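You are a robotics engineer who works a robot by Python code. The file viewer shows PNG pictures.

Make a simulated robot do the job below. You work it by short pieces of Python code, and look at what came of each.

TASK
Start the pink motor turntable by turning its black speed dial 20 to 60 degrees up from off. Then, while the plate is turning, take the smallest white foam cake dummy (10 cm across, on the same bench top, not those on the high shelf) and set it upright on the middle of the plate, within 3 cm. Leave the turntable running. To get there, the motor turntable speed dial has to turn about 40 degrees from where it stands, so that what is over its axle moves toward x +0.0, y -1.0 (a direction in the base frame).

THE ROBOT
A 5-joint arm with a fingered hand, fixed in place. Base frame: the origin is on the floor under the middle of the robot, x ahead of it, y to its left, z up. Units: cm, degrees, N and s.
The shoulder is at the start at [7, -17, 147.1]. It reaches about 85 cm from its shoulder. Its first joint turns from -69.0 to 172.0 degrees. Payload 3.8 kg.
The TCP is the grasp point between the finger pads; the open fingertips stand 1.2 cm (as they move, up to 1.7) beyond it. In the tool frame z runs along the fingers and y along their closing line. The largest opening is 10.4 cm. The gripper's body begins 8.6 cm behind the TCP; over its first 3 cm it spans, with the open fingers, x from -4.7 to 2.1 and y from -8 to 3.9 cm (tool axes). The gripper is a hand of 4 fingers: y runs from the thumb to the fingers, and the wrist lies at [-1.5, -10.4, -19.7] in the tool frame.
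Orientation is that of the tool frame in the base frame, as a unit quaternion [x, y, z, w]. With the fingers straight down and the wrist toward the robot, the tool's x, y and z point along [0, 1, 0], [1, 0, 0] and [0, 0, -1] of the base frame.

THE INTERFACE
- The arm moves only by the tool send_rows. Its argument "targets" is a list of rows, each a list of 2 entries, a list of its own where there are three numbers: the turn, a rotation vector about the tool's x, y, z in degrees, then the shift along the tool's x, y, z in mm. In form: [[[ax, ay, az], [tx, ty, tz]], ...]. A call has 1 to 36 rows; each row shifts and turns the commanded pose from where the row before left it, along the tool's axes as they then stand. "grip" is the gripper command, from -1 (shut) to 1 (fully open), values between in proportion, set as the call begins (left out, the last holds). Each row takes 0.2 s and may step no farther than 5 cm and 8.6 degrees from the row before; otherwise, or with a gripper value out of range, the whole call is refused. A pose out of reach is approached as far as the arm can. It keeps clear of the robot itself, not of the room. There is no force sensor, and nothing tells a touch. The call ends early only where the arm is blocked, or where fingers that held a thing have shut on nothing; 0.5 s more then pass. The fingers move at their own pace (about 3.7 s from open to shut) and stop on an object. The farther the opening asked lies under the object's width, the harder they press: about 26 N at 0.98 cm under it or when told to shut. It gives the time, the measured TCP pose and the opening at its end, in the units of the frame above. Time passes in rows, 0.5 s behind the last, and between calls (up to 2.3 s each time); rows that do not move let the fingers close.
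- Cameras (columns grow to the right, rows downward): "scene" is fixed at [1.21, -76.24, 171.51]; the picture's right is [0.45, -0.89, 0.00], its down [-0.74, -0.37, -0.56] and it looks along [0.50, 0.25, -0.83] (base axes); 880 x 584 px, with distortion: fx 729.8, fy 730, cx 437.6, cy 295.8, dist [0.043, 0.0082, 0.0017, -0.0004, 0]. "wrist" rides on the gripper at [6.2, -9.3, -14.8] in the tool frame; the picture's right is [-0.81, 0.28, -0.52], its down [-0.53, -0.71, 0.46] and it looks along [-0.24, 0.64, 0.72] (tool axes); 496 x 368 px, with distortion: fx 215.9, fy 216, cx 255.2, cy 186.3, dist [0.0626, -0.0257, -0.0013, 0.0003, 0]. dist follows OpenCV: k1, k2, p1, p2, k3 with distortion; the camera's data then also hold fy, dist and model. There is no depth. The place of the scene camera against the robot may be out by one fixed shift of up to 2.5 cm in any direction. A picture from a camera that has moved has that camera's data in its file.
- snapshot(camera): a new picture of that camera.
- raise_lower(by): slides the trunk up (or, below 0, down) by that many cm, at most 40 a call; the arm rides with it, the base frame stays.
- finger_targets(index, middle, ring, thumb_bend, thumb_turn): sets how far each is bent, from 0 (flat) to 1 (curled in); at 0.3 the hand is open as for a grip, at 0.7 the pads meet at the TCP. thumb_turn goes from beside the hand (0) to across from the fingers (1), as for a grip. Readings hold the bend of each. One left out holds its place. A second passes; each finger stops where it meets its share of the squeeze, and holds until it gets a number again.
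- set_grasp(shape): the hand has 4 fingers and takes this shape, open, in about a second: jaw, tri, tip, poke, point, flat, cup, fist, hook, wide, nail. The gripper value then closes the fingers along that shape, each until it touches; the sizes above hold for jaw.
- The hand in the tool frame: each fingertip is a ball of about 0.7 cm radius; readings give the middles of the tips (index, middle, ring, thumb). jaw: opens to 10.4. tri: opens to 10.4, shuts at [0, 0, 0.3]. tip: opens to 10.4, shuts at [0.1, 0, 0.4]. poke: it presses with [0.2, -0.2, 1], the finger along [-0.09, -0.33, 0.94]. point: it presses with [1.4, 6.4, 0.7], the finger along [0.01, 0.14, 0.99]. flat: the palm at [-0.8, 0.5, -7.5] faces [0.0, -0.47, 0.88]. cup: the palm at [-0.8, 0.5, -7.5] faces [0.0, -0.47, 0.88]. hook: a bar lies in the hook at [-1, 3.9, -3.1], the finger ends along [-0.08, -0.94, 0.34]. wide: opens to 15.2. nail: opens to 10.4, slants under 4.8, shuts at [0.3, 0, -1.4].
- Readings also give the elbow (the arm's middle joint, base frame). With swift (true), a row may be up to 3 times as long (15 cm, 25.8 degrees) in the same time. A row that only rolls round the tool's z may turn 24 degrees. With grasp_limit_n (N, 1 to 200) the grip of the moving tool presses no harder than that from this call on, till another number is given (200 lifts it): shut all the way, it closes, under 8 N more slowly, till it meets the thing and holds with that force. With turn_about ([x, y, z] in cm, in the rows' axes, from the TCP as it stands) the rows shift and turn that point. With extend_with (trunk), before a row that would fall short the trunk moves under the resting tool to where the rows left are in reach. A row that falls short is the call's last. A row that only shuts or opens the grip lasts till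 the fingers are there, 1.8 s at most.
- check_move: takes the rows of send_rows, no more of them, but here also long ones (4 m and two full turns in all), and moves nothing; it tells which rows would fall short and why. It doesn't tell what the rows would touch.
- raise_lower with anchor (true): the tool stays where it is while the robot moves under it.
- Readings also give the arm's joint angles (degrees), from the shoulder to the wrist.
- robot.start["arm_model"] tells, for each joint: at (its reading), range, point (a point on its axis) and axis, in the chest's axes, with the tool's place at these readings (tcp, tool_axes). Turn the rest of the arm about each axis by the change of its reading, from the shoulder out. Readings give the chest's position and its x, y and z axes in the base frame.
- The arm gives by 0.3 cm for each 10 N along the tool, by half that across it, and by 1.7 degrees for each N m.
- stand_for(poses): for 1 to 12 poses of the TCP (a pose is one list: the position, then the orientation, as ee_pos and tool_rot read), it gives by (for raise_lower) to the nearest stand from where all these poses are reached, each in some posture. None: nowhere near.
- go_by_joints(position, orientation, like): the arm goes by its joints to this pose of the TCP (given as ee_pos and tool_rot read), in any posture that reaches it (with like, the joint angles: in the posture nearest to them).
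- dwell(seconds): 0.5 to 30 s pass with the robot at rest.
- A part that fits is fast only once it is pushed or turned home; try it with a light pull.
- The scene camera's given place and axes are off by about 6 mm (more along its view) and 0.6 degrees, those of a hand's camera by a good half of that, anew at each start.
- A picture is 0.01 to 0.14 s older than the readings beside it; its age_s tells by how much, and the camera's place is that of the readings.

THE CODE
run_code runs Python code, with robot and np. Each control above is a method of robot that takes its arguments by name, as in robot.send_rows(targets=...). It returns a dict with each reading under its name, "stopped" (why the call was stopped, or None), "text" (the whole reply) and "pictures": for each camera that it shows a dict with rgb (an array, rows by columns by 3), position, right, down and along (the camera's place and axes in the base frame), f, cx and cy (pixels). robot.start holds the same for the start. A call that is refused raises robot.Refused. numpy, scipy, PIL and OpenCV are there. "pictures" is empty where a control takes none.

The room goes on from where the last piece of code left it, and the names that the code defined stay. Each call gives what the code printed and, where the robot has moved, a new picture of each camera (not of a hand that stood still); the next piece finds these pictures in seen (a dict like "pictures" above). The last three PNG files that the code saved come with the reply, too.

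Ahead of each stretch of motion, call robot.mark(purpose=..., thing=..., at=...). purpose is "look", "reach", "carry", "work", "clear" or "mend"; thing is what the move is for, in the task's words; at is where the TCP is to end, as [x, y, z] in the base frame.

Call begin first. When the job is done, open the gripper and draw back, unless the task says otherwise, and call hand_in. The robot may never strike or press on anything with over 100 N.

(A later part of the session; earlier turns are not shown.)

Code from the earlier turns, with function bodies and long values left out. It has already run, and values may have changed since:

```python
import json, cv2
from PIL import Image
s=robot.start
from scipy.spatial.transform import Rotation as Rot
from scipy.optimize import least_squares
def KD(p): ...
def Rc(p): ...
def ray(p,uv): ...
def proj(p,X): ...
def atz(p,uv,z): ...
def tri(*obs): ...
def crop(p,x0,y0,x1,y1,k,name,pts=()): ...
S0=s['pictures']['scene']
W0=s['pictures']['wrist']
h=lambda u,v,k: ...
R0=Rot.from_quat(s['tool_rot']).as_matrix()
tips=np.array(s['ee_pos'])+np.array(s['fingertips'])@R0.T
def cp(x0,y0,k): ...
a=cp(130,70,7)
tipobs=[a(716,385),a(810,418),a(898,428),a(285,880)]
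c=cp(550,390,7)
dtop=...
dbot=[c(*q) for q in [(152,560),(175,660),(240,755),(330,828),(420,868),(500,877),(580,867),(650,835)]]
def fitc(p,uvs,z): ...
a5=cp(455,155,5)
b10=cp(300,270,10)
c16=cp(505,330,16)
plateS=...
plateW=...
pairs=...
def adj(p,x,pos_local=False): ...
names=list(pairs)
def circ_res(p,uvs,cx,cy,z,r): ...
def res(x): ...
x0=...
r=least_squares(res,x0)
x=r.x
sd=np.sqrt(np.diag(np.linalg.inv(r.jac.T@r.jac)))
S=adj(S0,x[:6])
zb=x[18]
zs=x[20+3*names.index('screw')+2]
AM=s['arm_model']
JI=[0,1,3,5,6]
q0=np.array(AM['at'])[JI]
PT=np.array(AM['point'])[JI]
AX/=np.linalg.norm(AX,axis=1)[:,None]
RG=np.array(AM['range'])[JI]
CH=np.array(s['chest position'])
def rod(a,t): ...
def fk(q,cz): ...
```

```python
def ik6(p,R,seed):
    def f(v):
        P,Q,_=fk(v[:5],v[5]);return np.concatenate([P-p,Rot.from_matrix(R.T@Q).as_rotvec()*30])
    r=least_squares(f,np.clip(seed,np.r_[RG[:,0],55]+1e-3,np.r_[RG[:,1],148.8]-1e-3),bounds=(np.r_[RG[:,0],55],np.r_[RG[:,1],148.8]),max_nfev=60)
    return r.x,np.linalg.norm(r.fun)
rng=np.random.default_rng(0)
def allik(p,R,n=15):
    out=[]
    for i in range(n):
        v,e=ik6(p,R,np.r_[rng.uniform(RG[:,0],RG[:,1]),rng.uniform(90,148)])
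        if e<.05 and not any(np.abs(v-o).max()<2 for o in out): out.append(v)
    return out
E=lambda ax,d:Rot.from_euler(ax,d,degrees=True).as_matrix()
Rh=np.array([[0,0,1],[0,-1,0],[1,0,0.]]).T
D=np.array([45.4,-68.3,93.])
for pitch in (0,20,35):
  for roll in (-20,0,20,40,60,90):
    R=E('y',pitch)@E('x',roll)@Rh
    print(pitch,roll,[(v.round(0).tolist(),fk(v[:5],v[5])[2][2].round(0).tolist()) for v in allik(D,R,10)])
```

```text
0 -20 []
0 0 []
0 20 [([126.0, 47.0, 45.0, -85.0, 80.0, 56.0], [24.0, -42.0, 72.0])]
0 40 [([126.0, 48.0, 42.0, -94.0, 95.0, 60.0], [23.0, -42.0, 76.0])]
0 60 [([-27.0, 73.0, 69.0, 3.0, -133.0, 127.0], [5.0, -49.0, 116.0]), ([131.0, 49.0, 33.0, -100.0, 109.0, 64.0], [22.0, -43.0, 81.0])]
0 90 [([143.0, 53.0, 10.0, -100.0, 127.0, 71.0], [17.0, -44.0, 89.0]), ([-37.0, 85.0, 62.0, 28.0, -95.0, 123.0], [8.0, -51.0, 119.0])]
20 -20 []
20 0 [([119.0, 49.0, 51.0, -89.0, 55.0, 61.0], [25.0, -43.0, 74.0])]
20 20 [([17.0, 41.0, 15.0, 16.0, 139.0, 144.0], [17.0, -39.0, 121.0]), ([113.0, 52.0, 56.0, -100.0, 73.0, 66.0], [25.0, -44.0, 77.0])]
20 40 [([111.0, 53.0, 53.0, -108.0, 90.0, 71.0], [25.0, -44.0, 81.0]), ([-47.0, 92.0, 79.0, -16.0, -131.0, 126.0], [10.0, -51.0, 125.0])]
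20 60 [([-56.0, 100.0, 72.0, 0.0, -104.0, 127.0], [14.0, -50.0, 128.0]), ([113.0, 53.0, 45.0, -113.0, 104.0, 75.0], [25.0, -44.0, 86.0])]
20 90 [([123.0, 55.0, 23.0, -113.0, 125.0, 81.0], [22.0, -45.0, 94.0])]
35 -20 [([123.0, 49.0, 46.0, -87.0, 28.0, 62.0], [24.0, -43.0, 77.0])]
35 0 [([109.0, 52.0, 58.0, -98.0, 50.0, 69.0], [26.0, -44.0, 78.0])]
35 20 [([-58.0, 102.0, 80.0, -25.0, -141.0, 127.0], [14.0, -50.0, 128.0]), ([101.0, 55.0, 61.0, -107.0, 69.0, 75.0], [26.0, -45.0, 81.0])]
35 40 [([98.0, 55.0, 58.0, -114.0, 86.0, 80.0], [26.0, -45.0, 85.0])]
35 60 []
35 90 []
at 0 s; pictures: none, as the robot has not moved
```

```python
def Rd(roll,pit,yaw=0): # roll about dial axle, then tilt about tool x (yaw) and about closing line (pit)
    return E('x',roll)@Rh@E('x',yaw)@E('y',pit)
def ik5(p,roll,yaw,cz,seed,off=np.zeros(3)):
    def f(v):
        P,Q,_=fk(v[:5],cz);return np.concatenate([P+Q@off-p,Rot.from_matrix(Rd(roll,v[5],yaw).T@Q).as_rotvec()*30])
    lo=np.r_[RG[:,0],-80];hi=np.r_[RG[:,1],80]
    r=least_squares(f,np.clip(seed,lo+1e-3,hi-1e-3),bounds=(lo,hi),max_nfev=50);return r.x,np.linalg.norm(r.fun)
for cz in (110,118,124,128,134,140,144,148):
  print('cz',cz)
  for roll in (-40,-20,0,20,40,60,80,120,160,180,200):
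    out=[]
    for sd_ in ([-40,90,70,0,-130,-20],[10,45,40,0,140,-20],[-10,60,60,-30,170,-30],[-50,100,60,20,-40,-20],[30,40,50,-30,90,-40]):
        v,e=ik5(D,roll,0,cz,np.array(sd_,float))
        if e<.05 and not any(np.abs(v-o).max()<2 for o in out): out.append(v)
    for v in out:
        P,Q,pts=fk(v[:5],cz);print('  ',roll,v.round(0),'z',Q[:,2],'wrist',pts[3].round(0),'elb',pts[2].round(0))
```

```text
cz 110
   -40 [-10.  82. 100. -82. 113. -70.] z [ 0.34 -0.6  -0.72] wrist [ 37. -49. 100.] elb [  9. -51. 105.]
   60 [ -51.  106.   33.   68. -124.  -43.] z [ 0.73  0.6  -0.34] wrist [ 30. -74. 108.] elb [ 16. -50. 114.]
   60 [-42. 101.  99. -70. -66.  53.] z [ 0.6  -0.69  0.4 ] wrist [ 35. -49.  94.] elb [ 14. -50. 113.]
   80 [ -40.   99.   40.   65. -106.  -27.] z [ 0.89  0.44 -0.08] wrist [ 27. -74. 105.] elb [ 13. -50. 112.]
   120 [-31.  93.  43.  68. -65.  -5.] z [1.   0.07 0.04] wrist [ 26. -74. 102.] elb [ 10. -51. 110.]
cz 118
   -40 [-54. 107.  95. -74. 170. -58.] z [ 0.53 -0.54 -0.65] wrist [ 34. -50.  98.] elb [ 17. -49. 121.]
   60 [ -47.   98.   49.   44. -125.  -32.] z [ 0.85  0.46 -0.27] wrist [ 28. -71. 107.] elb [ 12. -51. 119.]
   80 [ -39.   91.   52.   44. -107.  -16.] z [ 0.96  0.28 -0.05] wrist [ 26. -71. 104.] elb [ 10. -51. 117.]
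   120 [-35.  89.  52.  51. -63.   6.] z [ 0.99 -0.09 -0.05] wrist [ 26. -71. 104.] elb [  9. -51. 116.]
cz 124
   -20 [-21.  75.  88. -53. 136. -54.] z [ 0.58 -0.28 -0.76] wrist [ 33. -53. 104.] elb [  7. -50. 115.]
   40 [ -49.   95.   62.   18. -142.  -34.] z [ 0.83  0.36 -0.43] wrist [ 28. -67. 107.] elb [ 11. -51. 124.]
   60 [ -37.   84.   65.   16. -127.  -12.] z [ 0.98  0.18 -0.1 ] wrist [ 26. -65. 103.] elb [  7. -51. 119.]
   80 [ -36.   83.   65.   20. -106.   -1.] z [ 1.    0.01 -0.  ] wrist [ 26. -65. 103.] elb [  7. -51. 119.]
   120 [-42.  91.  64.  29. -53.  21.] z [ 0.93 -0.32 -0.18] wrist [ 28. -66. 106.] elb [ 10. -51. 122.]
cz 128
   -20 [ -4.  61.  82. -62. 108. -67.] z [ 0.4  -0.31 -0.86] wrist [ 36. -53. 106.] elb [  9. -47. 111.]
   0 [ -61.  105.   79.  -27. -161.  -49.] z [ 0.65  0.   -0.76] wrist [ 31. -58. 107.] elb [ 16. -50. 130.]
   0 [-25.  73.  78. -27. 159. -38.] z [ 0.78  0.   -0.62] wrist [ 29. -58. 104.] elb [  6. -49. 118.]
   20 [ -61.  105.   67.    1. -150.  -48.] z [ 0.66  0.26 -0.7 ] wrist [ 31. -63. 110.] elb [ 16. -50. 130.]
   40 [ -24.   69.   67.   -0. -159.  -10.] z [ 0.98  0.12 -0.14] wrist [ 26. -62. 101.] elb [  5. -49. 116.]
   60 [ -24.   69.   68.    0. -136.    3.] z [ 1.   -0.05  0.03] wrist [ 26. -61. 101.] elb [  5. -49. 115.]
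   80 [ -18.   63.   81.  -32. -108.   37.] z [ 0.8  -0.59  0.1 ] wrist [ 31. -54. 101.] elb [  5. -47. 112.]
   120 [-58. 105.  73.   6. -23.  45.] z [ 0.71 -0.61 -0.35] wrist [ 33. -61. 110.] elb [ 16. -50. 130.]
cz 134
   0 [-12.  59.  67. -22. 140. -39.] z [ 0.78  0.   -0.63] wrist [ 29. -58. 104.] elb [  6. -46. 116.]
   20 [-11.  57.  58.  -2. 163. -20.] z [ 0.94  0.12 -0.32] wrist [ 26. -60. 102.] elb [  6. -45. 115.]
   60 [ -11.   54.   57.    2. -150.   10.] z [ 0.99 -0.14  0.08] wrist [ 26. -59. 100.] elb [  6. -45. 114.]
   80 [ -11.   54.   68.  -18. -122.   32.] z [ 0.85 -0.52  0.09] wrist [ 29. -55. 101.] elb [  6. -44. 114.]
cz 140
   0 [ -2.  50.  53. -15. 126. -41.] z [ 0.75  0.   -0.66] wrist [ 30. -58. 105.] elb [  9. -43. 118.]
   20 [  5.  46.  33.  15. 150. -16.] z [ 0.96  0.09 -0.26] wrist [ 26. -60. 100.] elb [ 12. -41. 117.]
   40 [ 22.  41.   3.  35. 167.   6.] z [ 0.99 -0.07  0.08] wrist [ 26. -58.  97.] elb [ 19. -39. 117.]
   40 [  9.  44.  24.  23. 172.   1.] z [ 1.   -0.01  0.02] wrist [ 26. -59.  98.] elb [ 14. -40. 116.]
   60 [   3.   44.   36.   13. -162.   13.] z [ 0.97 -0.2   0.12] wrist [ 27. -58.  99.] elb [ 11. -41. 116.]
   80 [  -1.   45.   51.   -7. -134.   31.] z [ 0.86 -0.5   0.09] wrist [ 29. -55. 101.] elb [  9. -41. 116.]
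cz 144
   0 [  7.  45.  38.  -7. 117. -43.] z [ 0.74  0.   -0.68] wrist [ 30. -58. 105.] elb [ 13. -41. 120.]
   80 [   9.   40.   33.    4. -142.   31.] z [ 0.85 -0.51  0.09] wrist [ 29. -55. 101.] elb [ 14. -39. 119.]
cz 148
at 0 s; pictures: none, as the robot has not moved
```

```python
for t in ([[[0,0,0],[0,0,20]]]*8, [[[0,0,0],[-30,0,0]]]*8, [[[0,0,5],[0,0,0]]]*8,[[[0,5,0],[0,0,0]]]*8):
    r=robot.check_move(targets=t);print(r['text']);print({k:v for k,v in r.items() if k not in('text','pictures')});print()
def pose(p,R): return [float(v) for v in p]+[float(v) for v in Rot.from_matrix(R).as_quat()]
for ps in ([(40,-10),(60,-10),(80,-10)],[(0,-45),(20,-45),(30,-45)],[(-20,-55),(0,-40),(20,-22)]):
    print(robot.stand_for(poses=[pose(D,Rd(*a_)) for a_ in ps])['text'])
```

```text
would fall short: row 1, 2, 3, 4, 5, 6, 7, 8 (row 1: the arm can't take that pose from this posture; short by 1.8 cm and 0.0 degrees; no clear posture reaches the last pose from here; it does with the tool turned by [-11.0, -11.0, 0.0] degrees about the base axes; with extend_with the robot looks for a place from which the rows are in reach)
fingertips at the last pose, as now bent (base frame): [[46.6, -28.0, 96.7], [46.7, -29.7, 96.6], [46.7, -31.4, 97.0], [34.9, -28.6, 96.8]]
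{'stopped': None, 'would fall short': "row 1, 2, 3, 4, 5, 6, 7, 8 (row 1: the arm can't take that pose from this posture; short by 1.8 cm and 0.0 degrees; no clear posture reaches the last pose from here; it does with the tool turned by [-11.0, -11.0, 0.0] degrees about the base axes; with extend_with the robot looks for a place from which the rows are in reach)", 'fingertips at the last pose, as now bent (base frame)': [[46.6, -28.0, 96.7], [46.7, -29.7, 96.6], [46.7, -31.4, 97.0], [34.9, -28.6, 96.8]]}

would fall short: row 1, 2, 3, 4, 5, 6, 7, 8 (row 1: the arm can't take that pose from this posture; short by 2.7 cm and 0.0 degrees; no clear posture reaches the last pose from here; with extend_with the robot looks for a place from which the rows are in reach)
fingertips at the last pose, as now bent (base frame): [[46.6, -52.0, 112.7], [46.7, -53.7, 112.6], [46.7, -55.4, 113.0], [34.9, -52.6, 112.8]]
{'stopped': None, 'would fall short': "row 1, 2, 3, 4, 5, 6, 7, 8 (row 1: the arm can't take that pose from this posture; short by 2.7 cm and 0.0 degrees; no clear posture reaches the last pose from here; with extend_with the robot looks for a place from which the rows are in reach)", 'fingertips at the last pose, as now bent (base frame)': [[46.6, -52.0, 112.7], [46.7, -53.7, 112.6], [46.7, -55.4, 113.0], [34.9, -52.6, 112.8]]}

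would fall short: row 2, 6, 7, 8 (row 2: the arm can't take that pose from this posture; short by 0.2 cm and 5.0 degrees; no clear posture reaches the last pose from here; with extend_with the robot looks for a place from which the rows are in reach)
fingertips at the last pose, as now bent (base frame): [[45.6, -31.9, 112.7], [44.6, -33.3, 112.6], [43.5, -34.6, 113.0], [36.3, -24.8, 112.8]]
{'stopped': None, 'would fall short': "row 2, 6, 7, 8 (row 2: the arm can't take that pose from this posture; short by 0.2 cm and 5.0 degrees; no clear posture reaches the last pose from here; with extend_with the robot looks for a place from which the rows are in reach)", 'fingertips at the last pose, as now bent (base frame)': [[45.6, -31.9, 112.7], [44.6, -33.3, 112.6], [43.5, -34.6, 113.0], [36.3, -24.8, 112.8]]}

every row is in reach
fingertips at the last pose, as now bent (base frame): [[46.6, -28.0, 113.1], [46.7, -29.2, 112.0], [46.7, -30.8, 111.2], [34.9, -28.5, 112.8]]
{'stopped': None, 'every row is in reach': '', 'fingertips at the last pose, as now bent (base frame)': [[46.6, -28.0, 113.1], [46.7, -29.2, 112.0], [46.7, -30.8, 111.2], [34.9, -28.5, 112.8]]}

by: None
by: None
by: None
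at 0 s; pictures: scene, wrist
```

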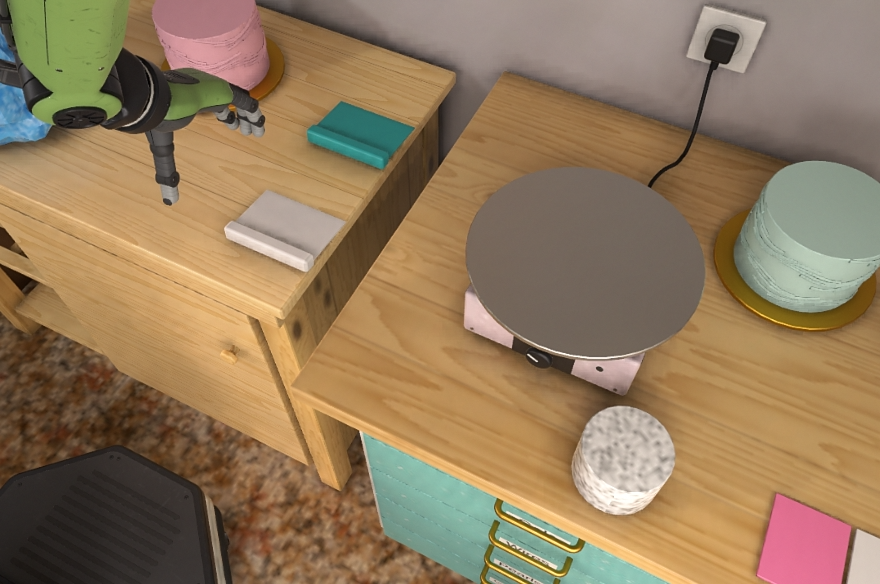

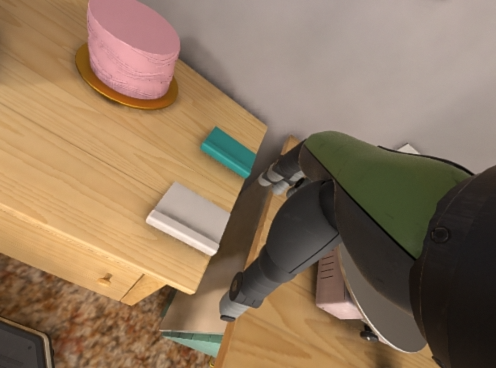

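```python
def seg(a,b,r0,r1,n): return [np.r_[np.array(a)+(np.array(b)-np.array(a))*t,r0+(r1-r0)*t] for t in np.linspace(0,1,n)]
def hand(g):
    y=g/2+.7;L=[]
    for x_,yy in ((.6,y),(-1.1,y),(-2.9,y)):
        L+=seg((x_,yy,.5),(x_,3+yy*.6,-3.3),.7,1.,4)+seg((x_,3+yy*.6,-3.3),(x_,3,-7.8),1,1.2,3)[1:]
    L+=seg((0,-y,.4),(0,-1.8-y*.65,-2.6),.75,1.1,3)+seg((0,-1.8-y*.65,-2.6),(0,-3.6,-10),1.1,1.8,4)[1:]
    L+=seg((-1.2,0.3,-9.8),(-1.5,-6,-14),3.2,3.8,3)+seg((-1.5,-6,-14),(-1.5,-10.4,-19.7),4.2,4.5,3)
    L+=[np.array([6.2,-9.3,-14.8,2.5])]
    return np.array(L)
def sdbox(P,lo,hi):
    d=np.maximum(np.array(lo)-P,P-np.array(hi));return np.linalg.norm(np.maximum(d,0),axis=1)+np.minimum(d.max(1),0)
def sdcyl(P,c,r,z0,z1):
    d=np.c_[np.hypot(P[:,0]-c[0],P[:,1]-c[1])-r,np.maximum(z0-P[:,2],P[:,2]-z1)];return np.linalg.norm(np.maximum(d,0),axis=1)+np.minimum(d.max(1),0)
PL=np.array([58.5,-68.3,98.3]);DU=np.array([38.5,-81.5,87.])
def clear(q,cz,g=4):
    p,R,pts=fk(q,cz);H=hand(g);A=np.array(seg(pts[2],pts[3],5.5,4.5,6))
    P=np.r_[p+H[:,:3]@R.T,A[:,:3]];rr=np.r_[H[:,3],A[:,3]]
    return np.array([(d-rr).min() for d in (sdbox(P,(31,-160,0),(98,-41,DU[2])),sdcyl(P,PL,14.7,PL[2]-.8,PL[2]),sdbox(P,(47.2,-79,88),(70,-57.5,96)),sdcyl(P,DU,5,DU[2],DU[2]+7.7),sdbox(P,(40,-33,0),(96,60,88)))])
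def decomp(R):
    M=Rh.T@R; e=Rot.from_matrix(M).as_euler('ZXY',degrees=True); return np.array([e[0],e[2],e[1]]) # roll,pit,yaw
print(decomp(Rd(20,-30,5)))
for cz in (124,128,131,134,137,140):
  print('cz',cz)
  for yaw in (-10,0,10):
    row=[]
    for roll in (-30,-20,-10,0,10,20,30,40):
        v,e=ik5(D,roll,yaw,cz,np.array([0,50,60,-20,135+roll*.8,-40+roll],float))
        row.append(f"{roll}:p{v[5]:.0f} j{v[4]:.0f} c{clear(v[:5],cz)[[0,1,3]].min():.1f}" if e<.05 else f"{roll}:--")
    print('  yaw',yaw,' | '.join(row))
print()
for cz in (122,124,126,128,131,134):
  print('cz',cz)
  for yaw in (-10,0,10):
    row=[]
    for roll in (0,10,20,30,40,50,60,70,80,90,100):
        v,e=ik5(D,roll,yaw,cz,np.array([-50,95,65,15,-165+roll*.7,-45+roll*.5],float))
        row.append(f"{roll}:p{v[5]:.0f} j{v[4]:.0f} c{clear(v[:5],cz)[[0,1,3]].min():.1f}" if e<.05 else f"{roll}:--")
    print('  yaw',yaw,' | '.join(row))
```

```text
[ 20. -30.   5.]
cz 124
  yaw -10 -30:-- | -20:p-67 j112 c-0.7 | -10:p-43 j155 c0.9 | 0:-- | 10:-- | 20:-- | 30:-- | 40:--
  yaw 0 -30:-- | -20:p-54 j136 c-0.8 | -10:-- | 0:-- | 10:-- | 20:-- | 30:-- | 40:--
  yaw 10 -30:-- | -20:-- | -10:-- | 0:-- | 10:-- | 20:-- | 30:-- | 40:--
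cz 128
  yaw -10 -30:-- | -20:-- | -10:p-49 j138 c0.6 | 0:p-37 j158 c1.4 | 10:p-28 j172 c1.6 | 20:-- | 30:-- | 40:--
  yaw 0 -30:-- | -20:p-67 j108 c-1.2 | -10:p-47 j143 c0.2 | 0:p-38 j159 c1.4 | 10:p-31 j171 c1.6 | 20:-- | 30:-- | 40:--
  yaw 10 -30:-- | -20:p-57 j122 c-1.0 | -10:p-47 j143 c-0.1 | 0:p-39 j155 c1.0 | 10:p-31 j164 c1.9 | 20:p-22 j172 c1.7 | 30:-- | 40:--
cz 131
  yaw -10 -30:-- | -20:-- | -10:p-54 j127 c0.3 | 0:p-39 j148 c1.2 | 10:p-29 j162 c1.5 | 20:-- | 30:-- | 40:--
  yaw 0 -30:-- | -20:-- | -10:p-49 j132 c0.1 | 0:p-38 j148 c1.4 | 10:p-30 j160 c1.7 | 20:p-22 j171 c1.5 | 30:-- | 40:--
  yaw 10 -30:-- | -20:p-62 j108 c-1.1 | -10:p-46 j133 c-0.1 | 0:p-36 j145 c1.2 | 10:p-26 j155 c2.0 | 20:p-17 j164 c1.5 | 30:-- | 40:--
cz 134
  yaw -10 -30:-- | -20:-- | -10:p-61 j115 c-0.1 | 0:p-42 j140 c1.0 | 10:p-31 j155 c1.4 | 20:p-21 j167 c1.2 | 30:-- | 40:--
  yaw 0 -30:-- | -20:-- | -10:p-53 j123 c-0.1 | 0:p-39 j140 c1.3 | 10:p-29 j153 c1.7 | 20:p-20 j163 c1.6 | 30:-- | 40:--
  yaw 10 -30:-- | -20:-- | -10:p-47 j124 c-0.1 | 0:p-34 j137 c1.3 | 10:p-22 j148 c2.0 | 20:p-12 j157 c1.2 | 30:p-4 j168 c0.1 | 40:--
cz 137
  yaw -10 -30:-- | -20:-- | -10:-- | 0:p-45 j133 c0.7 | 10:p-32 j148 c1.3 | 20:p-22 j160 c1.2 | 30:p-12 j171 c1.0 | 40:--
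  yaw 0 -30:-- | -20:-- | -10:p-57 j113 c-0.3 | 0:p-40 j133 c1.3 | 10:p-28 j146 c1.8 | 20:p-18 j157 c1.6 | 30:p-10 j168 c0.7 | 40:--
  yaw 10 -30:-- | -20:-- | -10:p-48 j117 c-0.2 | 0:p-32 j131 c1.4 | 10:-- | 20:-- | 30:-- | 40:--
cz 140
  yaw -10 -30:-- | -20:-- | -10:-- | 0:p-48 j126 c0.5 | 10:p-33 j141 c1.2 | 20:p-22 j154 c1.2 | 30:p-12 j165 c1.0 | 40:--
  yaw 0 -30:-- | -20:-- | -10:p-69 j97 c-0.6 | 0:p-41 j126 c1.2 | 10:p-28 j139 c1.8 | 20:p-16 j150 c1.6 | 30:p-6 j160 c0.5 | 40:p1 j172 c-0.2
  yaw 10 -30:-- | -20:-- | -10:p-50 j110 c-0.2 | 0:-- | 10:-- | 20:-- | 30:-- | 40:--

cz 122
  yaw -10 0:-- | 10:-- | 20:-- | 30:-- | 40:-- | 50:p-45 j-123 c-0.7 | 60:p-31 j-116 c-0.6 | 70:p-20 j-107 c-0.6 | 80:p-12 j-98 c-0.5 | 90:p-5 j-88 c-0.5 | 100:p2 j-77 c-0.4
  yaw 0 0:-- | 10:-- | 20:-- | 30:-- | 40:p-53 j-139 c-0.5 | 50:p-31 j-134 c0.0 | 60:p-20 j-126 c0.2 | 70:p-13 j-116 c-0.1 | 80:p-7 j-106 c0.0 | 90:p-2 j-95 c0.3 | 100:p3 j-84 c0.3
  yaw 10 0:-- | 10:-- | 20:-- | 30:-- | 40:p-26 j-154 c0.7 | 50:p-18 j-146 c-0.1 | 60:p-12 j-136 c-0.6 | 70:p-8 j-126 c-0.7 | 80:p-4 j-115 c-0.5 | 90:p-1 j-104 c-0.1 | 100:p2 j-93 c-0.1
cz 124
  yaw -10 0:p-37 j-165 c1.4 | 10:-- | 20:-- | 30:-- | 40:-- | 50:p-38 j-123 c-0.6 | 60:p-23 j-115 c-0.5 | 70:p-13 j-106 c-0.4 | 80:p-6 j-96 c-0.4 | 90:p1 j-85 c-0.5 | 100:p8 j-73 c-0.5
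  yaw 0 0:-- | 10:-- | 20:-- | 30:-- | 40:p-34 j-142 c0.2 | 50:p-19 j-136 c0.4 | 60:p-12 j-127 c-0.1 | 70:p-6 j-117 c-0.2 | 80:p-1 j-106 c-0.0 | 90:p4 j-94 c0.3 | 100:p9 j-81 c0.2
  yaw 10 0:-- | 10:-- | 20:-- | 30:-- | 40:p-18 j-159 c0.3 | 50:p-12 j-149 c-0.4 | 60:p-7 j-139 c-0.7 | 70:p-3 j-128 c-0.8 | 80:p0 j-116 c-0.5 | 90:p4 j-104 c-0.1 | 100:p7 j-91 c-0.1
cz 126
  yaw -10 0:p-39 j-150 c1.2 | 10:p-35 j-151 c1.1 | 20:p-29 j-148 c0.9 | 30:p-23 j-142 c0.6 | 40:p-17 j-134 c0.3 | 50:p-17 j-123 c-0.0 | 60:-- | 70:-- | 80:p8 j-90 c-0.3 | 90:p12 j-79 c-0.5 | 100:p17 j-67 c-0.5
  yaw 0 0:p-45 j-172 c1.0 | 10:p-37 j-172 c1.4 | 20:p-34 j-162 c1.0 | 30:p-45 j-146 c0.1 | 40:p-16 j-152 c0.6 | 50:p-9 j-142 c-0.0 | 60:p-3 j-131 c-0.4 | 70:p3 j-118 c-0.4 | 80:p10 j-104 c-0.1 | 90:p19 j-87 c0.2 | 100:p25 j-69 c0.0
  yaw 10 0:-- | 10:-- | 20:p-55 j-162 c0.4 | 30:-- | 40:p-13 j-164 c0.0 | 50:p-7 j-153 c-0.5 | 60:p-3 j-142 c-0.8 | 70:p1 j-130 c-0.8 | 80:p5 j-117 c-0.6 | 90:p9 j-104 c-0.1 | 100:p14 j-89 c-0.0
cz 128
  yaw -10 0:-- | 10:p-39 j-142 c0.8 | 20:p-36 j-139 c0.6 | 30:p-35 j-133 c0.2 | 40:-- | 50:-- | 60:p16 j-132 c-0.4 | 70:-- | 80:-- | 90:-- | 100:p33 j-47 c-0.7
  yaw 0 0:p-49 j-161 c0.8 | 10:p-47 j-157 c0.8 | 20:p-48 j-150 c0.4 | 30:-- | 40:p-10 j-159 c0.3 | 50:p-4 j-148 c-0.3 | 60:p3 j-136 c-0.5 | 70:p11 j-123 c-0.5 | 80:p37 j-108 c-0.3 | 90:-- | 100:--
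  yaw 10 0:-- | 10:p-56 j-166 c0.0 | 20:-- | 30:-- | 40:p-9 j-168 c-0.1 | 50:p-4 j-157 c-0.7 | 60:p1 j-145 c-0.9 | 70:p5 j-132 c-0.9 | 80:p10 j-119 c-0.5 | 90:p16 j-104 c-0.1 | 100:--
cz 131
  yaw -10 0:-- | 10:-- | 20:-- | 30:-- | 40:-- | 50:p5 j-152 c-0.1 | 60:p16 j-141 c-0.4 | 70:p30 j-130 c-0.5 | 80:-- | 90:-- | 100:--
  yaw 0 0:-- | 10:-- | 20:-- | 30:-- | 40:p-7 j-168 c0.1 | 50:p0 j-156 c-0.4 | 60:p7 j-143 c-0.6 | 70:p16 j-130 c-0.6 | 80:p33 j-115 c-0.3 | 90:-- | 100:--
  yaw 10 0:-- | 10:-- | 20:-- | 30:-- | 40:-- | 50:p1 j-162 c-0.8 | 60:p5 j-150 c-1.0 | 70:p10 j-137 c-0.9 | 80:p16 j-123 c-0.5 | 90:p27 j-105 c-0.1 | 100:--
cz 134
  yaw -10 0:-- | 10:-- | 20:-- | 30:-- | 40:-- | 50:p5 j-159 c-0.1 | 60:p15 j-148 c-0.4 | 70:p27 j-136 c-0.4 | 80:p43 j-127 c-0.2 | 90:-- | 100:--
  yaw 0 0:-- | 10:-- | 20:-- | 30:-- | 40:-- | 50:p2 j-163 c-0.5 | 60:p10 j-150 c-0.7 | 70:p18 j-136 c-0.6 | 80:p32 j-122 c-0.3 | 90:p57 j-111 c-0.2 | 100:--
  yaw 10 0:-- | 10:-- | 20:-- | 30:-- | 40:-- | 50:p5 j-168 c-0.9 | 60:p9 j-155 c-1.1 | 70:p14 j-142 c-0.9 | 80:p20 j-127 c-0.5 | 90:p32 j-109 c-0.1 | 100:--
at 0 s; pictures: none, as the robot has not moved
```

```python
def rows_from(poses):
    out=[]
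    for (p0,R0_),(p1,R1) in zip(poses[:-1],poses[1:]):
        out.append([np.degrees(Rot.from_matrix(R0_.T@R1).as_rotvec()).tolist(),(R0_.T@(p1-p0)*10).tolist()])
    return out
def ease(n): 
    t=np.linspace(0,1,n+1);return .5*t+.5*(3*t*t-2*t**3)
def stats(rows): return len(rows),max(np.linalg.norm(r[0]) for r in rows).round(1),max(np.linalg.norm(r[1]) for r in rows).round(1)
def ikpos(p,cz,qref,off=np.zeros(3)):
    def f(q):
        P,Q,_=fk(q,cz);return np.r_[(P+Q@off-p)*10,(q-qref)*.02]
    return least_squares(f,qref,bounds=(RG[:,0],RG[:,1])).x
cz=CH[2]
v,e=ik5(np.array([39.5,-67.5,95.]),0,0,139,np.array([0,50,60,-20,135,-40.]));print(v,e)
q1=v[:5];p0=fk(q0,cz)[0];p1=fk(q1,cz)[0]
Q=[ikpos(p0+(p1-p0)*t,cz,q0+(q1-q0)*t) for t in ease(16)]
for q in Q: print(q.round(0),fk(q,cz)[0],clear(q,cz,8))
rows=rows_from([fk(q,cz)[:2] for q in Q]);print(stats(rows))
print(robot.check_move(targets=rows)['text'])
P,R,_=fk(Q[-1],cz);print(P+np.array(s['fingertips'])@R.T)
```

```text
[-25.38  63.63  73.67 -25.86 146.23 -47.3 ] 1.4343511093278294e-14
[-53. 127. 134. -44. 127.] [ 40.84 -28.61 113.1 ] [26.6  27.5  30.18 48.18 23.9 ]
[-53. 123. 133. -45. 127.] [ 40.79 -30.04 112.73] [25.73 25.98 28.53 46.37 23.59]
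[-53. 117. 132. -48. 127.] [ 40.73 -31.88 112.27] [24.77 24.12 26.49 44.1  23.19]
[-52. 112. 131. -50. 127.] [ 40.65 -34.05 111.71] [23.86 22.04 24.18 41.47 22.5 ]
[-52. 107. 129. -52. 128.] [ 40.57 -36.51 111.08] [23.12 19.85 21.72 38.58 21.81]
[-51. 103. 127. -53. 130.] [ 40.48 -39.2  110.4 ] [22.05 17.65 19.25 35.5  21.27]
[-51.  98. 123. -53. 131.] [ 40.38 -42.05 109.67] [20.92 15.53 16.89 32.32 21.01]
[-50.  95. 120. -53. 133.] [ 40.27 -45.03 108.91] [20.03 13.56 14.8  29.09 21.1 ]
[-49.  91. 115. -51. 135.] [ 40.17 -48.06 108.13] [19.22 11.78 13.14 25.88 21.59]
[-47.  88. 110. -49. 136.] [ 40.07 -51.08 107.36] [18.46 10.2  11.96 22.73 22.49]
[-46.  85. 105. -45. 138.] [ 39.96 -54.06 106.6 ] [17.75  8.82 11.16 19.68 23.74]
[-44.  82.  99. -39. 140.] [ 39.87 -56.91 105.87] [17.14  7.6  10.58 16.77 25.24]
[-41.  78.  92. -33. 142.] [ 39.77 -59.6  105.19] [16.17  6.6  10.07 14.05 26.87]
[-37.  73.  86. -29. 143.] [ 39.69 -62.06 104.56] [15.18  5.94  9.71 11.64 28.48]
[-32.  69.  81. -27. 145.] [ 39.61 -64.23 104.  ] [14.35  5.61  9.5   9.61 30.02]
[-28.  66.  77. -26. 145.] [ 39.55 -66.07 103.54] [13.67  5.56  9.37  8.   31.41]
[-25.  64.  74. -26. 146.] [ 39.5  -67.5  103.17] [13.14  5.59  9.29  6.81 32.56]
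(16, np.float64(7.7), np.float64(31.3))
every row is in reach
fingertips at the last pose, as now bent (base frame): [[40.1, -73.3, 103.2], [38.9, -73.4, 102.0], [37.4, -73.4, 101.1], [39.6, -61.6, 102.9]]
[[ 40.2  -73.31 103.38]
 [ 38.94 -73.42 102.17]
 [ 37.36 -73.4  101.27]
 [ 39.63 -61.66 103.02]]
at 0 s; pictures: scene, wrist
```

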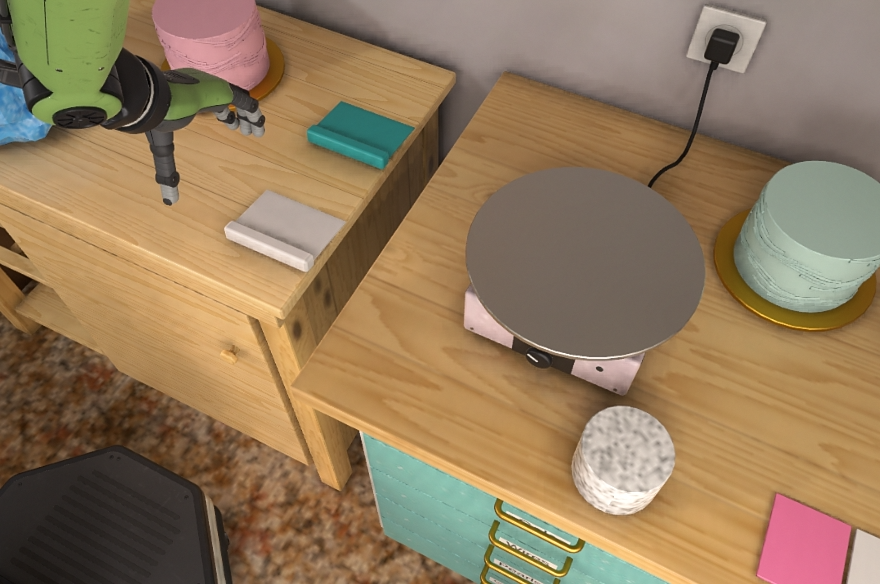

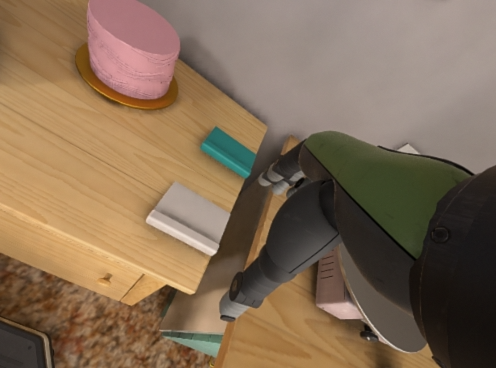

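```python
robot.mark(purpose='reach',thing='black speed dial',at=[39.5,-67.5,103.1])
r=robot.set_grasp(shape='tip');print(r['text'])
r1=robot.send_rows(targets=rows,grip=0.15);print(r1['text'],r1['stopped'])
qc=Q[-1].copy()
```

```text
time_s: 0.9
ee_pos: [40.86, -28.67, 112.94]
tool_rot: [0.707, 0.707, -0.001, 0.0]
finger_gap: 10.32
shape: tip
bend: [0.31, 0.9, 0.92, 0.3, 0.97]
fingertips: [[0.08, 5.79, 0.36], [-0.89, -0.45, -4.2], [-2.52, -0.69, -5.02], [-0.01, -5.84, 0.2]]
joint angles: [-53.0, 127.2, 0.0, 133.7, 0.0, -43.7, 127.2]
elbow: [25.26, -43.89, 157.13]
trunk travel left (down, up): [-92.3, 1.7]
chest position: [0.04, -0.02, 147.17]
chest axes: [[1.0, 0.0, 0.0], [0.0, 1.0, 0.0002], [0.0, -0.0002, 1.0]]
time_s: 5.1
ee_pos: [39.59, -67.51, 103.14]
tool_rot: [0.931, -0.001, 0.365, -0.001]
finger_gap: 5.8
shape: tip
bend: [0.47, 0.93, 0.95, 0.48, 1.0]
fingertips: [[0.01, 3.65, 0.34], [-0.9, -0.38, -4.71], [-2.45, -0.68, -5.44], [0.03, -3.74, 0.31]]
joint angles: [-25.6, 63.9, 0.0, 74.1, 0.0, -26.2, 146.7]
elbow: [3.0, -47.52, 132.31]
joints allow a turn about the tool's z of: [0.0, 0.0]
trunk travel left (down, up): [-92.3, 1.7]
chest position: [0.04, -0.04, 147.17]
chest axes: [[1.0, 0.0, 0.0], [0.0, 1.0, 0.0004], [0.0, -0.0004, 1.0]] None
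at 5 s; pictures: scene, wrist
```

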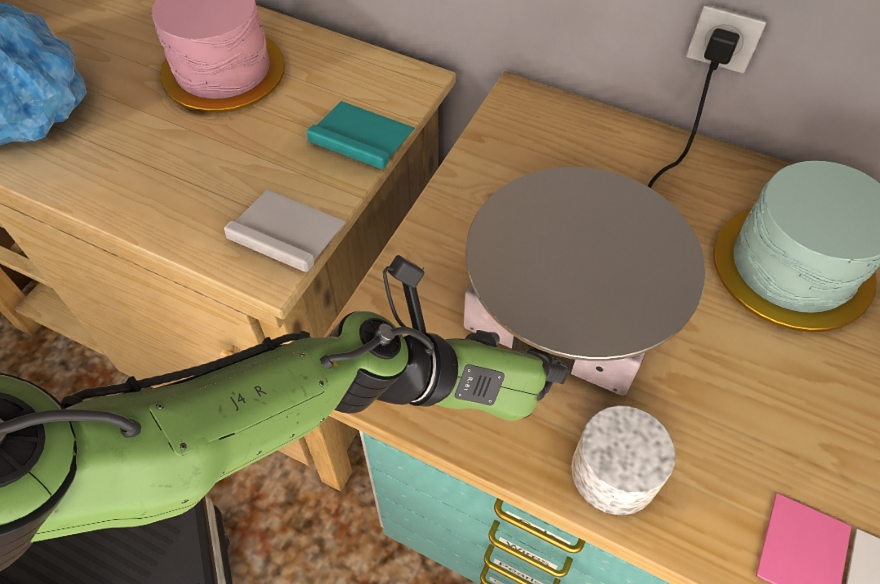

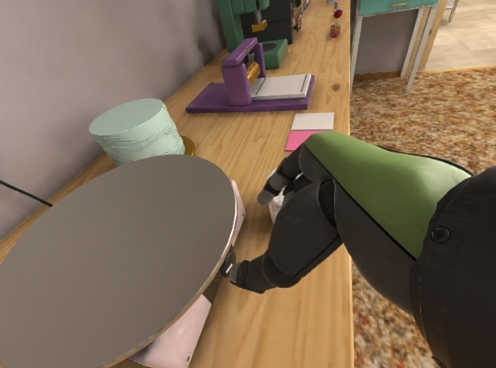

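```python
S1=seen['scene'];W1=seen['wrist']
def tipsof(r): return np.array(r['ee_pos'])+np.array(r['fingertips'])@Rot.from_quat(r['tool_rot']).as_matrix().T
print(W1['position'],proj(W1,[[45,-68.3,93],[47.25,-58.61,89.82]]))
crop(W1,120,220,280,368,8,'a.png',proj(W1,tipsof(r1)))
crop(W1,0,90,370,368,4,'b.png',proj(W1,tipsof(r1)))
crop(S1,420,300,600,430,8,'c.png',proj(S,tipsof(r1)))
```

```text
[ 34.1  -58.29 118.13] [[229.23 260.94]
 [186.06 355.4 ]]
at 5 s; pictures: a.png, b.png, c.png
```

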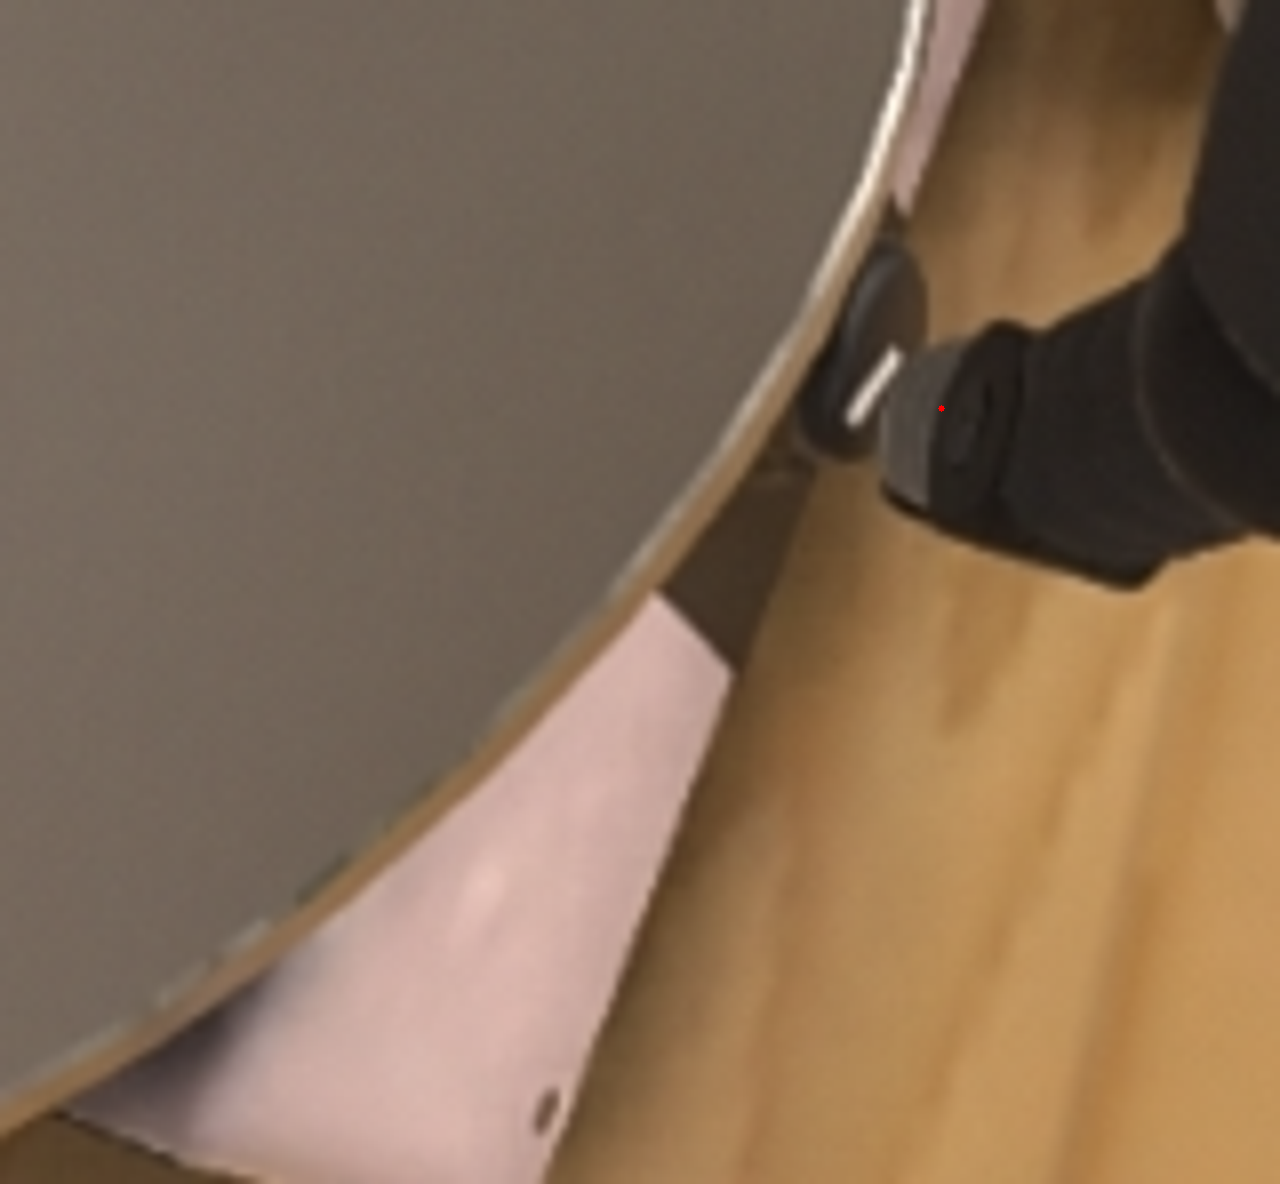

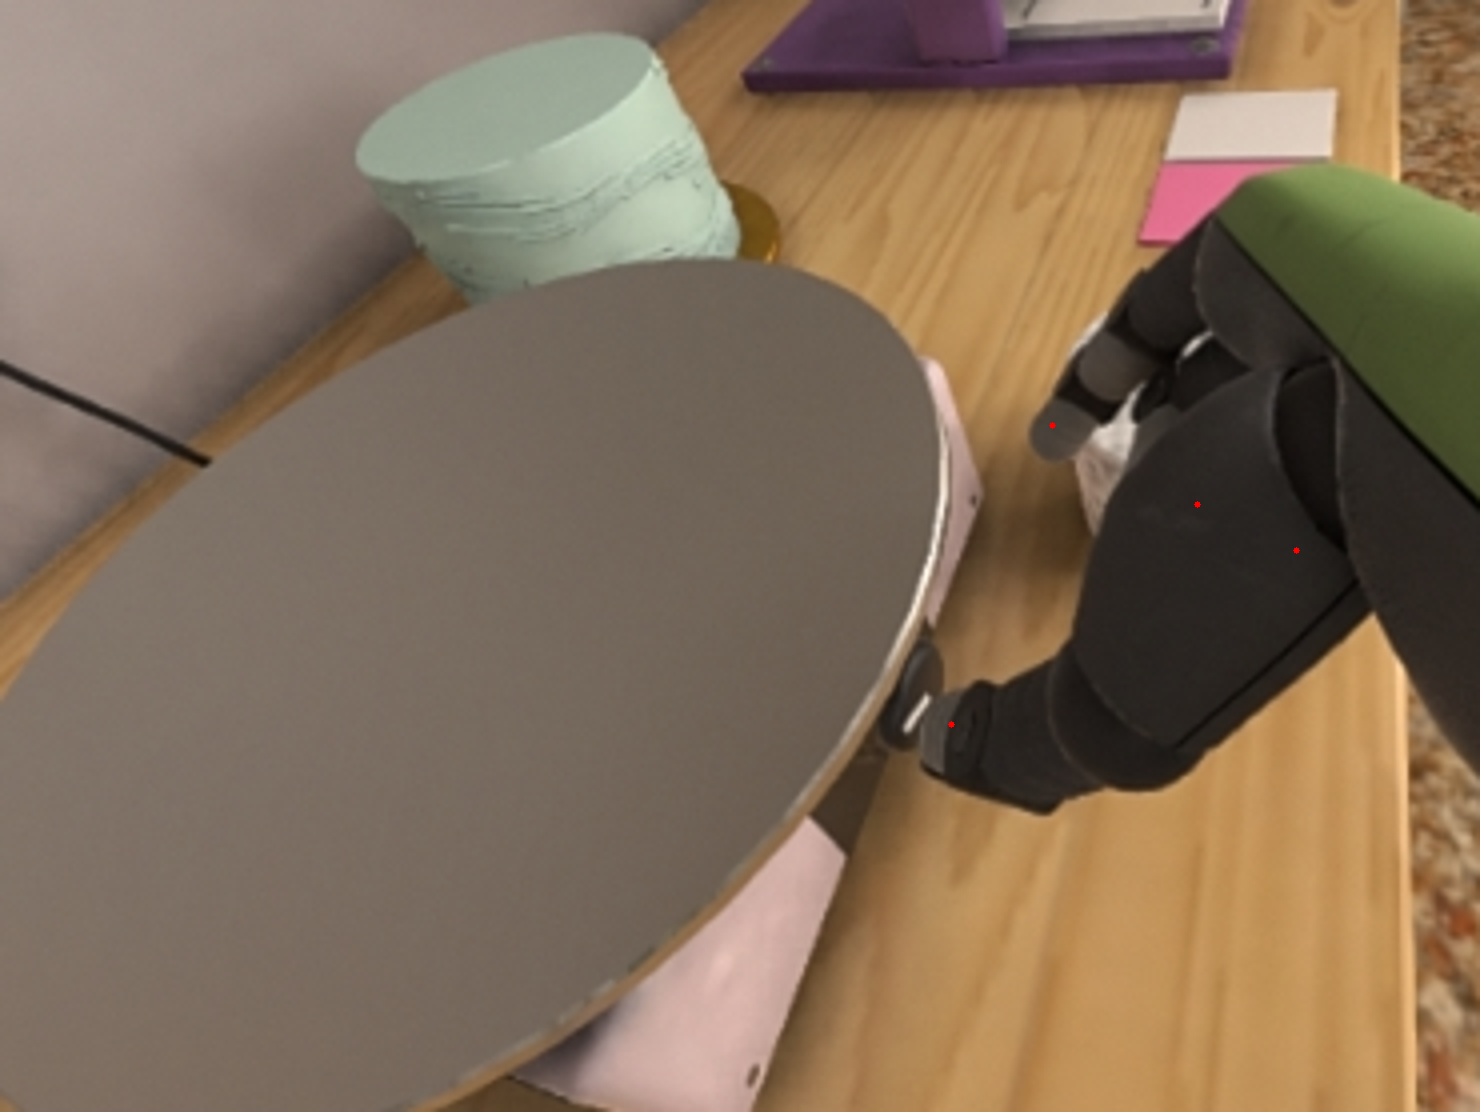

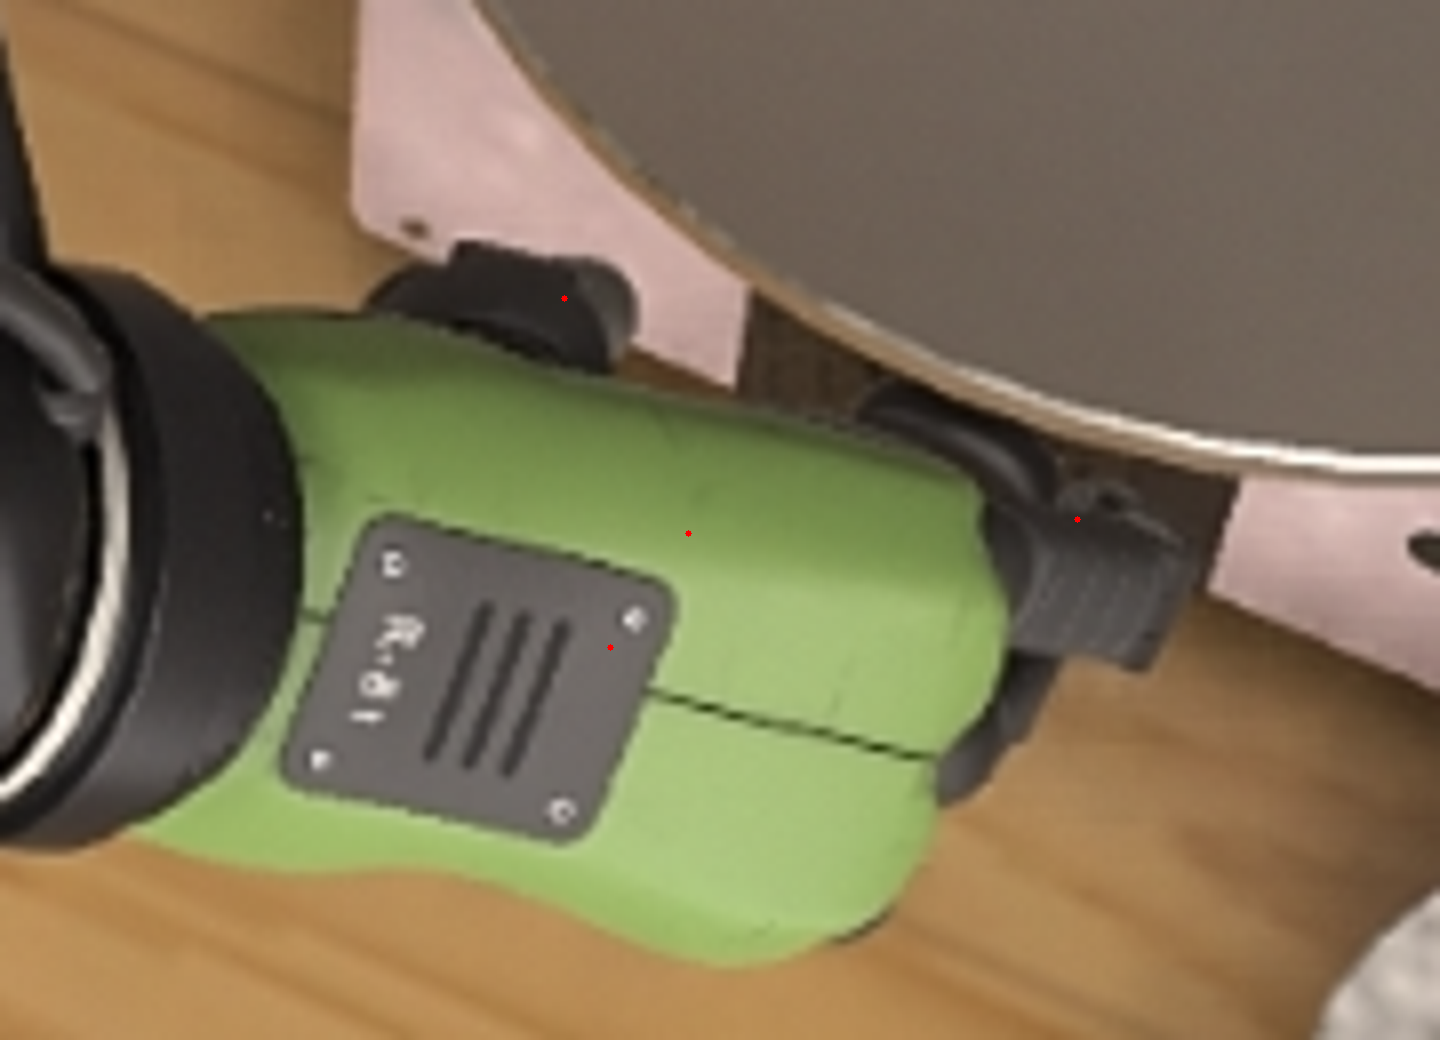

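```python
a8=cp(120,220,8);b4=cp(0,90,4);w5=cp(200,140,5)
views={'S0':S0,'W0':W0,'W1':W1}
OB={n:[('S0',u,sg),('W0',v,sg)] for n,(u,v,sg) in pairs.items()}
OB['screw'].append(('W1',a8(546,1111),.4));OB['mark'].append(('W1',a8(874,387),.4));OB['panelBL'].append(('W1',a8(736,676),.6))
OB['m_in']=[('S0',c16(516,503),.5),('W1',a8(897,354),.5)];OB['m_out']=[('S0',c16(362,391),.5),('W1',a8(852,420),.5)]
OB['screwR']=[('S0',a5(800,1173),.5),('W1',b4(973,499),.5)]
OB['panelBR']=[('S0',c16(1054,712),.7),('W1',a8(908,216),.8)]
OB['pink1']=[('S0',h(1553,987,2),.7),('W1',b4(1139,243),.7)]
OB['pink2']=[('S0',h(1703,1054,2),.7),('W1',b4(1163,164),.7)]
OB['paper']=[('S0',h(1716,1059,2),.7),('W1',b4(1164,158),.7)]
PLO={'S0':plateS,'W0':plateW,'W1':[b4(*q) for q in [(0,697),(100,565),(210,462),(350,365),(470,306),(600,268),(720,259),(820,279),(890,325),(930,390),(942,480),(926,570),(890,660),(830,760),(730,885),(600,990),(460,1080)]]}
KN=[('S0',tips[i],tipobs[i],1.5) for i in range(4)]+[('W1',tipsof(r1)[0],b4(1055,435),1.),('W0',tips[0],w5(323,198),1.),('W0',tips[1],w5(391,241),1.),('S0',tipsof(r1)[3],cp(420,300,8)(583,308),2.)]
def BA(init=None):
    nm=list(OB)
    def cams(x): return {k:(adj(p,x[:6]) if k[0]=='S' else adj(p,x[6:12],True)) for k,p in views.items()}
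    def res(x):
        C=cams(x);r=[x[:3]/1.3,x[3:6]/.4,x[6:9]/.25,x[9:12]/.25]
        for k,X,uv,sg in KN:r.append((proj(C[k],X)[0]-uv)/sg)
        pl=x[12:16];du=x[16:21]
        for k,uvs in PLO.items(): r.append(circ_res(C[k],uvs,*pl)/(.2 if k=='W0' else .1))
        r+=[circ_res(C['S0'],dtop,du[0],du[1],du[3],du[4])/.1,circ_res(C['S0'],dbot,du[0],du[1],du[2],du[4])/.1,[(du[4]-5)/.1]]
        for i,n in enumerate(nm):
            X=x[21+3*i:24+3*i]
            for k,uv,sg in OB[n]: r.append((proj(C[k],X)[0]-uv)/sg)
            if n=='RBL' or n.startswith('wood'): r.append([(X[2]-du[2])/.15])
            if n in('pink1','pink2','paper'): r.append([(X[2]-.2-du[2])/.2])
        return np.concatenate(r)
    x0=np.concatenate([np.zeros(12),[58,-68,99,15],[38,-81,88,95,5]]+[tri(*[(views[k],uv) for k,uv,_ in OB[n]])[0] for n in nm])
    r=least_squares(res,x0);x=r.x;sd=np.sqrt(np.diag(np.linalg.inv(r.jac.T@r.jac)))
    print(r.cost,x[:6],x[6:12],'\nplate',x[12:16],sd[12:16],'dummy',x[16:21],sd[16:21])
    X={n:x[21+3*i:24+3*i] for i,n in enumerate(nm)}
    for i,n in enumerate(nm):print(n,X[n],sd[21+3*i:24+3*i])
    return x,cams(x),X
xb,C,X=BA()
# rectify the bench from scene and wrist views to check the bench height
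def rect(p,z,x0,x1,y0,y1,k=10):
    xs=np.arange(x1,x0,-1/k);ys=np.arange(y1,y0,-1/k);G=np.stack(np.meshgrid(xs,ys,indexing='ij'),-1)
    uv=proj(p,np.c_[G.reshape(-1,2),np.full(G.size//2,z)]).reshape(*G.shape).astype(np.float32)
    return cv2.remap(p['rgb'],uv[...,0],uv[...,1],cv2.INTER_CUBIC)
def hp(im):
    g=np.log(im.astype(np.float32).mean(2)+5);g=cv2.GaussianBlur(g,(0,0),1.5)-cv2.GaussianBlur(g,(0,0),8);return (g-g.mean())/g.std()
for z in np.arange(85.5,89.6,.4):
    print(round(z,1),(hp(rect(C['S0'],z,34,45,-62,-54))*hp(rect(C['W1'],z,34,45,-62,-54))).mean().round(2),(hp(rect(C['S0'],z,40,46,-62,-45))*hp(rect(C['W0'],z,40,46,-62,-45))).mean().round(2))
```

```text
12.973156058051021 [ 0.96 -0.02 -0.86  0.51  0.14 -0.02] [-0.12 -0.24 -0.09  0.08 -0.17 -0.24] 
plate [ 58.15 -68.1   98.58  14.46] [0.18 0.13 0.17 0.09] dummy [ 38.05 -81.09  87.9   95.53   4.92] [0.13 0.19 0.31 0.3  0.04]
LFR [ 40.26 -33.09  84.48] [0.3  0.26 0.64]
LBR [ 94.98 -32.89  85.56] [0.96 0.39 0.82]
RBL [ 96.77 -41.36  87.87] [0.51 0.22 0.33]
screw [ 47.02 -58.5   90.16] [0.13 0.09 0.23]
knob [ 39.54 -17.99  62.27] [0.26 0.25 0.7 ]
teal [ 79.51 -19.25  86.23] [0.46 0.22 0.45]
white [ 57.25 -19.28  86.55] [0.28 0.17 0.38]
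white2 [ 57.64 -32.99  86.21] [0.24 0.13 0.31]
mark [ 44.7  -67.42  93.5 ] [0.12 0.12 0.21]
panelBL [ 46.96 -64.09  89.45] [0.14 0.12 0.25]
m_in [ 44.63 -68.08  93.26] [0.14 0.13 0.26]
m_out [ 44.68 -66.76  93.86] [0.14 0.12 0.26]
screwR [ 46.94 -77.63  90.28] [0.16 0.18 0.28]
panelBR [ 46.88 -72.11  89.52] [0.2  0.16 0.36]
pink1 [ 43.95 -98.15  88.09] [0.18 0.31 0.32]
pink2 [  43.89 -106.14   88.13] [0.19 0.37 0.32]
paper [  43.93 -106.8    88.14] [0.19 0.38 0.33]
85.5 0.02 0.04
85.9 0.02 0.1
86.3 0.02 0.19
86.7 0.02 0.31
87.1 0.02 0.45
87.5 0.02 0.58
87.9 0.02 0.69
88.3 0.02 0.73
88.7 0.02 0.67
89.1 0.02 0.45
89.5 0.02 0.31
at 5 s; pictures: none, as the robot has not moved
```

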